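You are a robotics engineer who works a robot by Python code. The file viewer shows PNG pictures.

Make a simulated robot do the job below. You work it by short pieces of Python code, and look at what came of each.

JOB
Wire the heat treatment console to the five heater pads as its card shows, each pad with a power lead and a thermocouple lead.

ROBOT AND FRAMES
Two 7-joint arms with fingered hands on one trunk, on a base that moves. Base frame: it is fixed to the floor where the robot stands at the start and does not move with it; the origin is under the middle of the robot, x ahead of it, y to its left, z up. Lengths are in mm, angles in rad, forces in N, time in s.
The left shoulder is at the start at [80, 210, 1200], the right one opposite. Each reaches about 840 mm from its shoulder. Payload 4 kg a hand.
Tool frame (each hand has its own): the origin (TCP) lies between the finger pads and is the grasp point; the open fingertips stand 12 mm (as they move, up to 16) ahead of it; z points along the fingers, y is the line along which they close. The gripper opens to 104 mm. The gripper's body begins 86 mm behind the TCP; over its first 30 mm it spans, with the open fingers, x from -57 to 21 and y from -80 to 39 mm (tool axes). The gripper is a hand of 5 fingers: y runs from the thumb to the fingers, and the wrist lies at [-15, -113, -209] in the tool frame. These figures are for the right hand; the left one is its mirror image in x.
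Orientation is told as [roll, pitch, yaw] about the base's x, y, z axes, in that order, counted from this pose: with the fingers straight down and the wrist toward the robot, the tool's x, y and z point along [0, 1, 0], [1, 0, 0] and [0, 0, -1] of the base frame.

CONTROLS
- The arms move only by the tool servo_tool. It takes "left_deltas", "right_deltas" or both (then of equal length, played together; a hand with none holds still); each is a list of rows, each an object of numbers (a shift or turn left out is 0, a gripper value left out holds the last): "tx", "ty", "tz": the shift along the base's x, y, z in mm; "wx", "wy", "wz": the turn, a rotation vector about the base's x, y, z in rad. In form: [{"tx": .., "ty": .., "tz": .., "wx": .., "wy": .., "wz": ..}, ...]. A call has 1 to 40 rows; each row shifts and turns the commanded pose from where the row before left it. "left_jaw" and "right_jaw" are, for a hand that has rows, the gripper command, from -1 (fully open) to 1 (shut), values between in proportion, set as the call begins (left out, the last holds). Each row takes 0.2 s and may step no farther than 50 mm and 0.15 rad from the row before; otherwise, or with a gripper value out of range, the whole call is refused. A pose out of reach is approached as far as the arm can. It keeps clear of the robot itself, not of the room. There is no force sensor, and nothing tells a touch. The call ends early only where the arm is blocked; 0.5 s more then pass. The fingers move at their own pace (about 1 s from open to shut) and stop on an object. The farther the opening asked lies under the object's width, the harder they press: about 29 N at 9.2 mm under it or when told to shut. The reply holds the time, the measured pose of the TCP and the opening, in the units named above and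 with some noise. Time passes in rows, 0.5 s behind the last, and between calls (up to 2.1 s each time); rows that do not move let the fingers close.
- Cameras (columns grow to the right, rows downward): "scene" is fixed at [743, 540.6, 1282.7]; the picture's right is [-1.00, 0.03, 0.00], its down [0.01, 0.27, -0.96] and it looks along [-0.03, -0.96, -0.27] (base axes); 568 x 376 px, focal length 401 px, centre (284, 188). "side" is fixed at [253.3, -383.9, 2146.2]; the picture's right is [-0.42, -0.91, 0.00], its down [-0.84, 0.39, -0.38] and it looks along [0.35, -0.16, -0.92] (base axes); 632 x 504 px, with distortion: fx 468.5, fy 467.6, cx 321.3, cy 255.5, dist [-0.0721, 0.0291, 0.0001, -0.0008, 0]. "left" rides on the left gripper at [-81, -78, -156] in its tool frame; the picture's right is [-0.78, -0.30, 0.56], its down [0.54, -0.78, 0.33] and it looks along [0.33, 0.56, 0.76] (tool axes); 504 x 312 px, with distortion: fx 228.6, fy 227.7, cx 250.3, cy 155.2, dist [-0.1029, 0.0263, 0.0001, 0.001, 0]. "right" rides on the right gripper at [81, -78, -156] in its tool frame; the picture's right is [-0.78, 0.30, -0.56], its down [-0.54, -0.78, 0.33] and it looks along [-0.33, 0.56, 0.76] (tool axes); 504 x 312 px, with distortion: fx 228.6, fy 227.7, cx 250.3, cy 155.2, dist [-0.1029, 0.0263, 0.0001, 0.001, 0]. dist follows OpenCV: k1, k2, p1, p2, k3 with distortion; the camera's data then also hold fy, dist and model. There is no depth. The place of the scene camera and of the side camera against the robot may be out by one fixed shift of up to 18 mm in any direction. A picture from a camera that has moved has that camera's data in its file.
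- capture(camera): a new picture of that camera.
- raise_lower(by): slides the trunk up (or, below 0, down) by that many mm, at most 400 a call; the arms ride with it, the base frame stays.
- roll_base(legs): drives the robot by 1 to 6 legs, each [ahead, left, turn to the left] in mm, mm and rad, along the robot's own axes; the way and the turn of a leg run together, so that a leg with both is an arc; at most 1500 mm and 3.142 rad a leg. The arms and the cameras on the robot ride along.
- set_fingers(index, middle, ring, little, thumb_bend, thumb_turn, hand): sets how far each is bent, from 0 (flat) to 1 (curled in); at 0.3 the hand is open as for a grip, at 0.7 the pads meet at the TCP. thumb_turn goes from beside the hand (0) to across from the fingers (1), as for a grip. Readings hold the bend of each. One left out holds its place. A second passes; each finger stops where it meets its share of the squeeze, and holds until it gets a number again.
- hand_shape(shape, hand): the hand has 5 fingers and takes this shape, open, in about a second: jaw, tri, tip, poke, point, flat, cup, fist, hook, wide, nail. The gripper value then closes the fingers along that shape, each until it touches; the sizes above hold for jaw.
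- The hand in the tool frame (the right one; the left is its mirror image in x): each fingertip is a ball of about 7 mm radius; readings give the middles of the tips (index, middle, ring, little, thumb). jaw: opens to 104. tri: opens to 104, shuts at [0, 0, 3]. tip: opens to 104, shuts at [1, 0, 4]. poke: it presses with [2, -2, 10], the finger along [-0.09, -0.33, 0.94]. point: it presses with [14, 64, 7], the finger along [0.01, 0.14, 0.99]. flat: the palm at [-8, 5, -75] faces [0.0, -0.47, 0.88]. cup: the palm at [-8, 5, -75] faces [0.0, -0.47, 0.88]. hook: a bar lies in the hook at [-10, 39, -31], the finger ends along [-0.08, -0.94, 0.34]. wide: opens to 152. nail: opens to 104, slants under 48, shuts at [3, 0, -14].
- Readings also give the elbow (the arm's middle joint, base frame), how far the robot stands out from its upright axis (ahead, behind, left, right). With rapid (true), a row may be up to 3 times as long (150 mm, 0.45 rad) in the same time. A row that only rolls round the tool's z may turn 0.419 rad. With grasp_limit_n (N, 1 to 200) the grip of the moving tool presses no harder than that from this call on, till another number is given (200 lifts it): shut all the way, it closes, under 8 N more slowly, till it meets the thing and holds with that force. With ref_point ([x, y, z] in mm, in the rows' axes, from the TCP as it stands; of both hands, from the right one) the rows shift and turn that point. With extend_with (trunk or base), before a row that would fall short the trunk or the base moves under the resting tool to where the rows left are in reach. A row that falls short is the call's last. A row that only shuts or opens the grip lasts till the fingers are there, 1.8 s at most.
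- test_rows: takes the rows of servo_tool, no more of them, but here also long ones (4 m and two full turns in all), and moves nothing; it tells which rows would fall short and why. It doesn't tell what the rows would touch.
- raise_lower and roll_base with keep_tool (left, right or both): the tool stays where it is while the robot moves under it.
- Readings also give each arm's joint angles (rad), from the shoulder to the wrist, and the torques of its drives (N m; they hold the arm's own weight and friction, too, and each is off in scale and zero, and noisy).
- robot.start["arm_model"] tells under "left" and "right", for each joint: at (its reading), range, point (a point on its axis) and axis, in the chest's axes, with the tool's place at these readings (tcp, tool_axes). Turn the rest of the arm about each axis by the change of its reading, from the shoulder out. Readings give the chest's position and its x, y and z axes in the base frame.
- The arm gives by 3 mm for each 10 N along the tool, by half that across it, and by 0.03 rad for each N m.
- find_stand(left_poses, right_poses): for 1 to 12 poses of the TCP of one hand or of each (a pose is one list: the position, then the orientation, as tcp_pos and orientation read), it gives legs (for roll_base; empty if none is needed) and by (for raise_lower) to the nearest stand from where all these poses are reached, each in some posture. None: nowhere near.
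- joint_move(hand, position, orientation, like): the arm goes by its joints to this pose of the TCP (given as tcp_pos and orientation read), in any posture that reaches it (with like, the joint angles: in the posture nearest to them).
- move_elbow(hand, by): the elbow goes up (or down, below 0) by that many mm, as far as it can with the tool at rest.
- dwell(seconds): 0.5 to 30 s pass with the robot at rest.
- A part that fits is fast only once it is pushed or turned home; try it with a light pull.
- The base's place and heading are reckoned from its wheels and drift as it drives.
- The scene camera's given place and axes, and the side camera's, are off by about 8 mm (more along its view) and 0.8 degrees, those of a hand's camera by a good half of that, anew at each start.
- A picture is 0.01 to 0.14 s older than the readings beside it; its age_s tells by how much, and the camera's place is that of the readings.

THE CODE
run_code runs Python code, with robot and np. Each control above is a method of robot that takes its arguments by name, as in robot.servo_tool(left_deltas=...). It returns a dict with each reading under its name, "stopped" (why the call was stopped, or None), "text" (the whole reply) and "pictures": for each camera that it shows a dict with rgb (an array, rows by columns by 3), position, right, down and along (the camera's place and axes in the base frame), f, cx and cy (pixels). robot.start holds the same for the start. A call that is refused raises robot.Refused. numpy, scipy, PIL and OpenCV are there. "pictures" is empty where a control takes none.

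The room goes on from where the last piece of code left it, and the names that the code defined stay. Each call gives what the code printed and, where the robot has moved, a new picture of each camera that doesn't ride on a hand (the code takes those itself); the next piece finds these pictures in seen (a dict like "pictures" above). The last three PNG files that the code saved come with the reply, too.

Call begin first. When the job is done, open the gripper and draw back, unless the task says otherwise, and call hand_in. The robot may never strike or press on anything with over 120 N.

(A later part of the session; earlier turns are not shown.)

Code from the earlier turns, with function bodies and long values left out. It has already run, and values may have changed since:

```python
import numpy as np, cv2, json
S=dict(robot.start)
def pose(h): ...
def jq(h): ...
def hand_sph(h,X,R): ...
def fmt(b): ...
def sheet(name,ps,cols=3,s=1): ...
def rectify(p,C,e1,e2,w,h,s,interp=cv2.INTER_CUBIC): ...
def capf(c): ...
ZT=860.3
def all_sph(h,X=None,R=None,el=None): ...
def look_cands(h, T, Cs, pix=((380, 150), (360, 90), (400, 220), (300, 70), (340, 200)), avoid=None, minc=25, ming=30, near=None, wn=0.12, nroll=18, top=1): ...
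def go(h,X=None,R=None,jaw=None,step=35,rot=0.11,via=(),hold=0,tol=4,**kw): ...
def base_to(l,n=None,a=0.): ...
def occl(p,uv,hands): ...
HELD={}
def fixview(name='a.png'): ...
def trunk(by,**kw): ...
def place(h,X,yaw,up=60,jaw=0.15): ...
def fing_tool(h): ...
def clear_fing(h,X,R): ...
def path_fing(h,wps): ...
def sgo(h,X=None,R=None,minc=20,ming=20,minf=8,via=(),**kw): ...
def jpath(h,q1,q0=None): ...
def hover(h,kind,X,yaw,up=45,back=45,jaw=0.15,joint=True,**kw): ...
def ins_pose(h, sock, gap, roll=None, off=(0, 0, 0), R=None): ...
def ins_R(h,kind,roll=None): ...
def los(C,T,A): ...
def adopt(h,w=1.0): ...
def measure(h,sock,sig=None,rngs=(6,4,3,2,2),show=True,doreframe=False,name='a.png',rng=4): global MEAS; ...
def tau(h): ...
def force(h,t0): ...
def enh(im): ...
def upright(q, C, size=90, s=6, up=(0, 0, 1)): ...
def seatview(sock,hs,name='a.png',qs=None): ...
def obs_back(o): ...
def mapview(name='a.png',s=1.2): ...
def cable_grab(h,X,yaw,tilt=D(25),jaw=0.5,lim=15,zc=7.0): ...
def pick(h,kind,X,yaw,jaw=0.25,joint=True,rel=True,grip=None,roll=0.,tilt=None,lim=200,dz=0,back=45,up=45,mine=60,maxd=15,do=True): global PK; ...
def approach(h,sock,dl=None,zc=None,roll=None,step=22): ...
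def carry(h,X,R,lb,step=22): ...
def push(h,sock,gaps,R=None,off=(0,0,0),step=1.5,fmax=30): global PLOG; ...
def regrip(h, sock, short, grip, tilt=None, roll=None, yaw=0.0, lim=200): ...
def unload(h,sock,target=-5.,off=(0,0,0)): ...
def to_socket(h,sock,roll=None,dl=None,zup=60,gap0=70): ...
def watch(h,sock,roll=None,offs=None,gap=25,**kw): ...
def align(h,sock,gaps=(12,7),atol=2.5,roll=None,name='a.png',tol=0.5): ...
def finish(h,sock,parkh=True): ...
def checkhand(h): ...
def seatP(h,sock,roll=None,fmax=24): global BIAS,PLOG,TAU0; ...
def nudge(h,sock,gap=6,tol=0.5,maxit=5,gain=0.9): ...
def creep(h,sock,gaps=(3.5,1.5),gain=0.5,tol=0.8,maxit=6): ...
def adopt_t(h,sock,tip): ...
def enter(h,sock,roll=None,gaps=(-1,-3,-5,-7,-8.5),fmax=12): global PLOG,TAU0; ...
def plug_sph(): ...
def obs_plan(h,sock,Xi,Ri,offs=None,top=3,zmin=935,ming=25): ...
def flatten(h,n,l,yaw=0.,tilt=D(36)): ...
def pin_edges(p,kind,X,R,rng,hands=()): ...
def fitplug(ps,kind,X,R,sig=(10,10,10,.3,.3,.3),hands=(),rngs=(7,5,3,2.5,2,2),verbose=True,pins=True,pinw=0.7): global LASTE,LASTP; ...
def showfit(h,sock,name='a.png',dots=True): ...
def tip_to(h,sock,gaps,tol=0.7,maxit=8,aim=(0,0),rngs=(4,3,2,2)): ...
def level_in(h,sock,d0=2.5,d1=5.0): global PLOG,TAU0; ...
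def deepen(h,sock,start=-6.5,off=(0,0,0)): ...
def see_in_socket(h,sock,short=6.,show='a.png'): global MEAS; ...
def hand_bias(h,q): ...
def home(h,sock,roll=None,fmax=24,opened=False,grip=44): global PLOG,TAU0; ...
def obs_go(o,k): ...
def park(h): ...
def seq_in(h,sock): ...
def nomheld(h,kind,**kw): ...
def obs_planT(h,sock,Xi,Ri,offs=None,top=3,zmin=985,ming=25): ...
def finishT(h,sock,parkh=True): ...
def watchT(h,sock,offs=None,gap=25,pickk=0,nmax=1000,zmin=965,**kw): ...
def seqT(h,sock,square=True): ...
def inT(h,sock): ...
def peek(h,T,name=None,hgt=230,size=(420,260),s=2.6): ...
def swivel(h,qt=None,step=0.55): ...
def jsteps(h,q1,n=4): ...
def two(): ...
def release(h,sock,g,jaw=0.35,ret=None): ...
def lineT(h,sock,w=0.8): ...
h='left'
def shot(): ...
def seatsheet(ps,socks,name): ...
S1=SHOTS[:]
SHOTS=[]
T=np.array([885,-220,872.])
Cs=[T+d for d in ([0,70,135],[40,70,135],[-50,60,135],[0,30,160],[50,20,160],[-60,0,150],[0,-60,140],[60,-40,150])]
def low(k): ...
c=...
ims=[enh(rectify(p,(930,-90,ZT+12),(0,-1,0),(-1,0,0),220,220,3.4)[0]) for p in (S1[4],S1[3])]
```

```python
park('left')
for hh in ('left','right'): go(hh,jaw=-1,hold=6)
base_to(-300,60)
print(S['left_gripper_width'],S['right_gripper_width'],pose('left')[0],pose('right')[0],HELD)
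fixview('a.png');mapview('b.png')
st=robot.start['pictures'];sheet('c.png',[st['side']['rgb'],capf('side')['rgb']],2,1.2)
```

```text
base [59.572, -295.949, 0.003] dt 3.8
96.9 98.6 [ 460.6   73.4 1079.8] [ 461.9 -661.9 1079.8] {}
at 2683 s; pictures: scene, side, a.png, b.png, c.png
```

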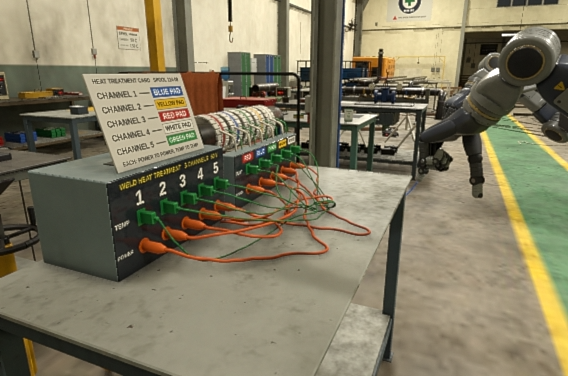

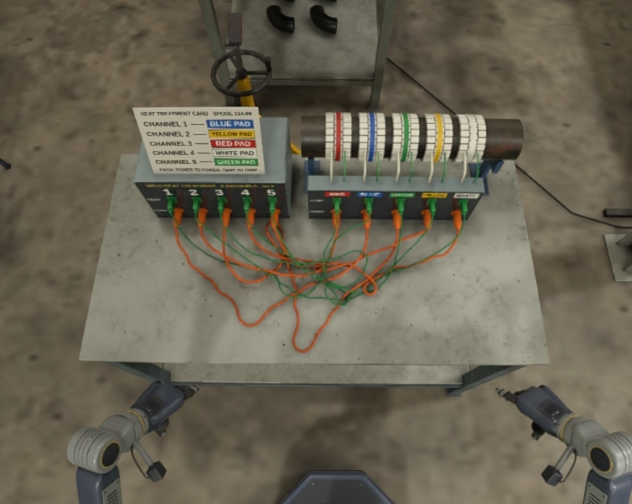

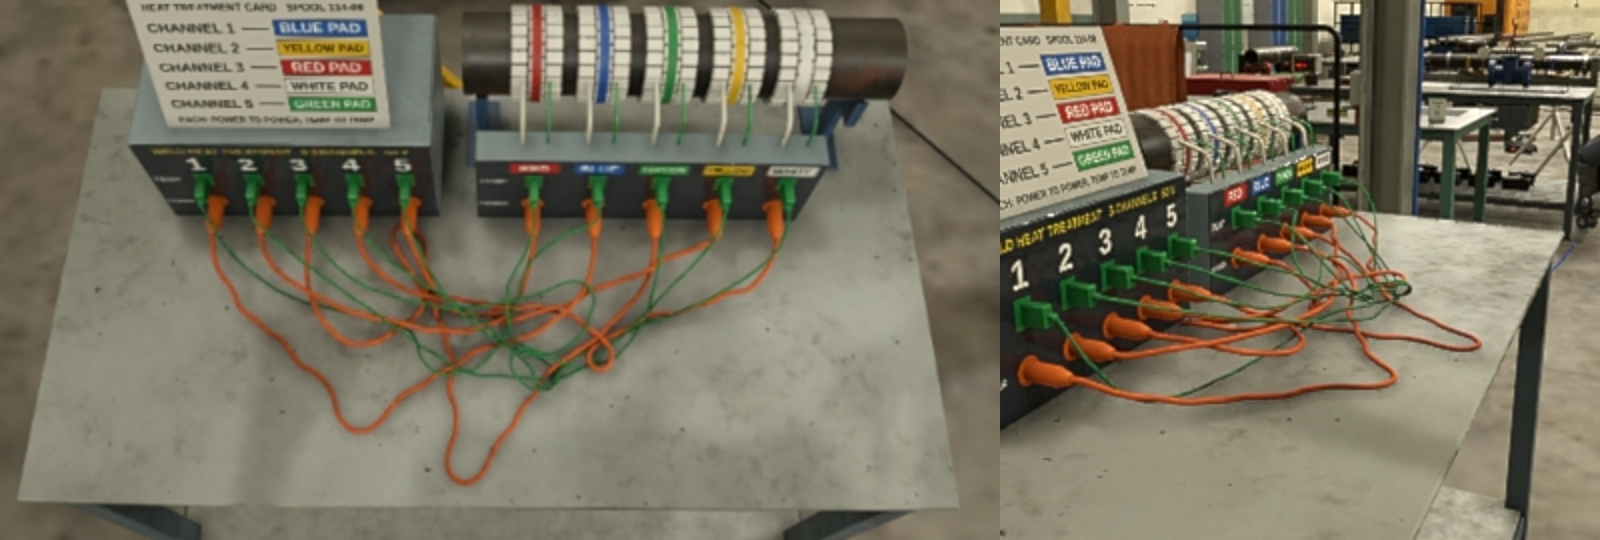

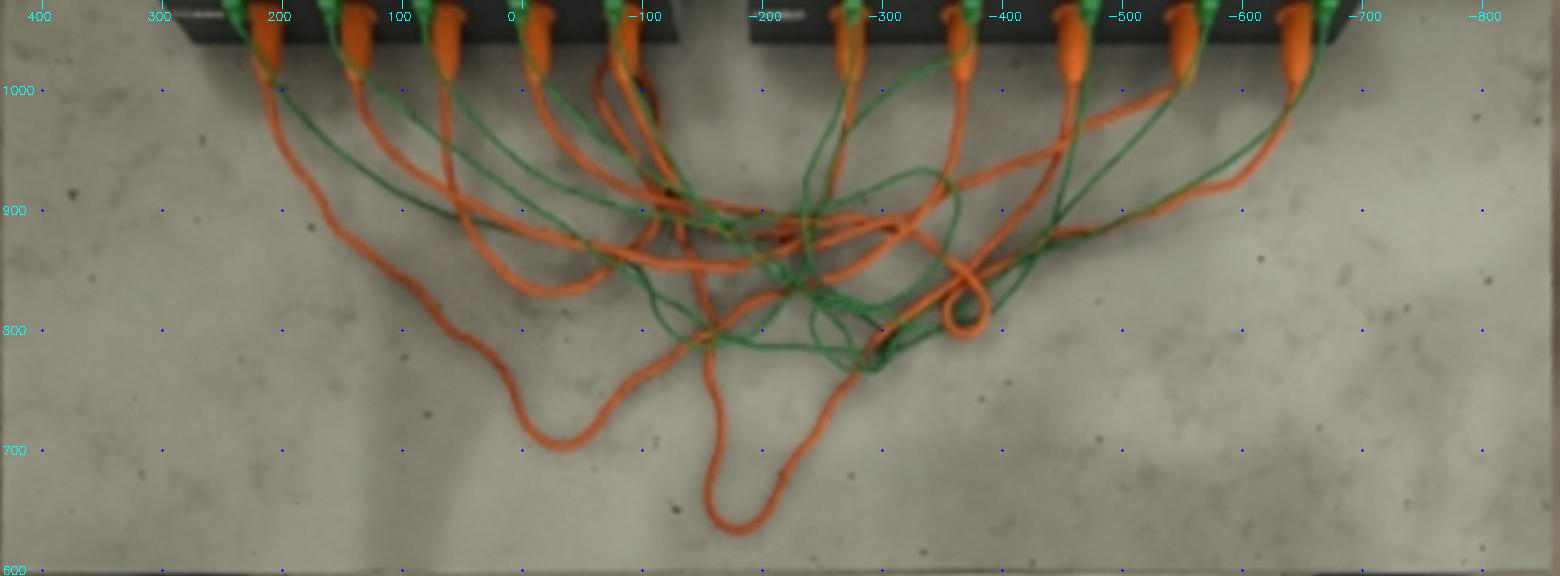

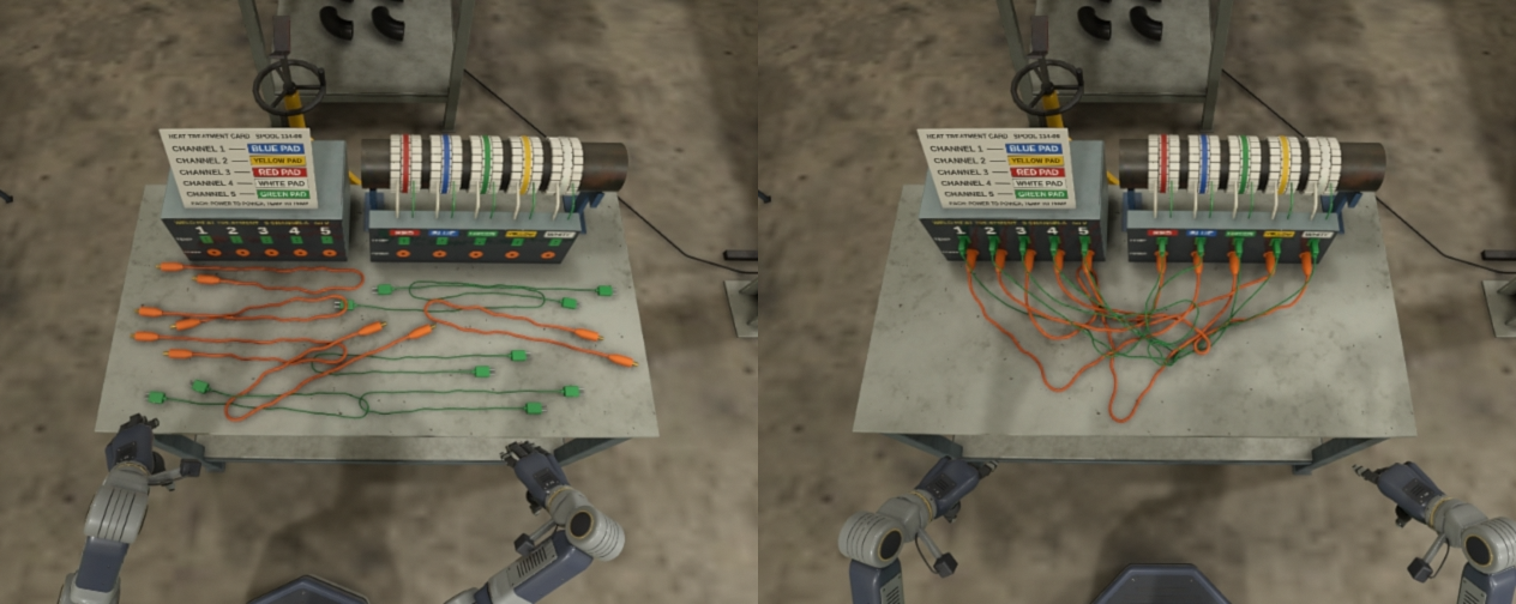

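Request:
hand_in()

```text
Handed in.
```

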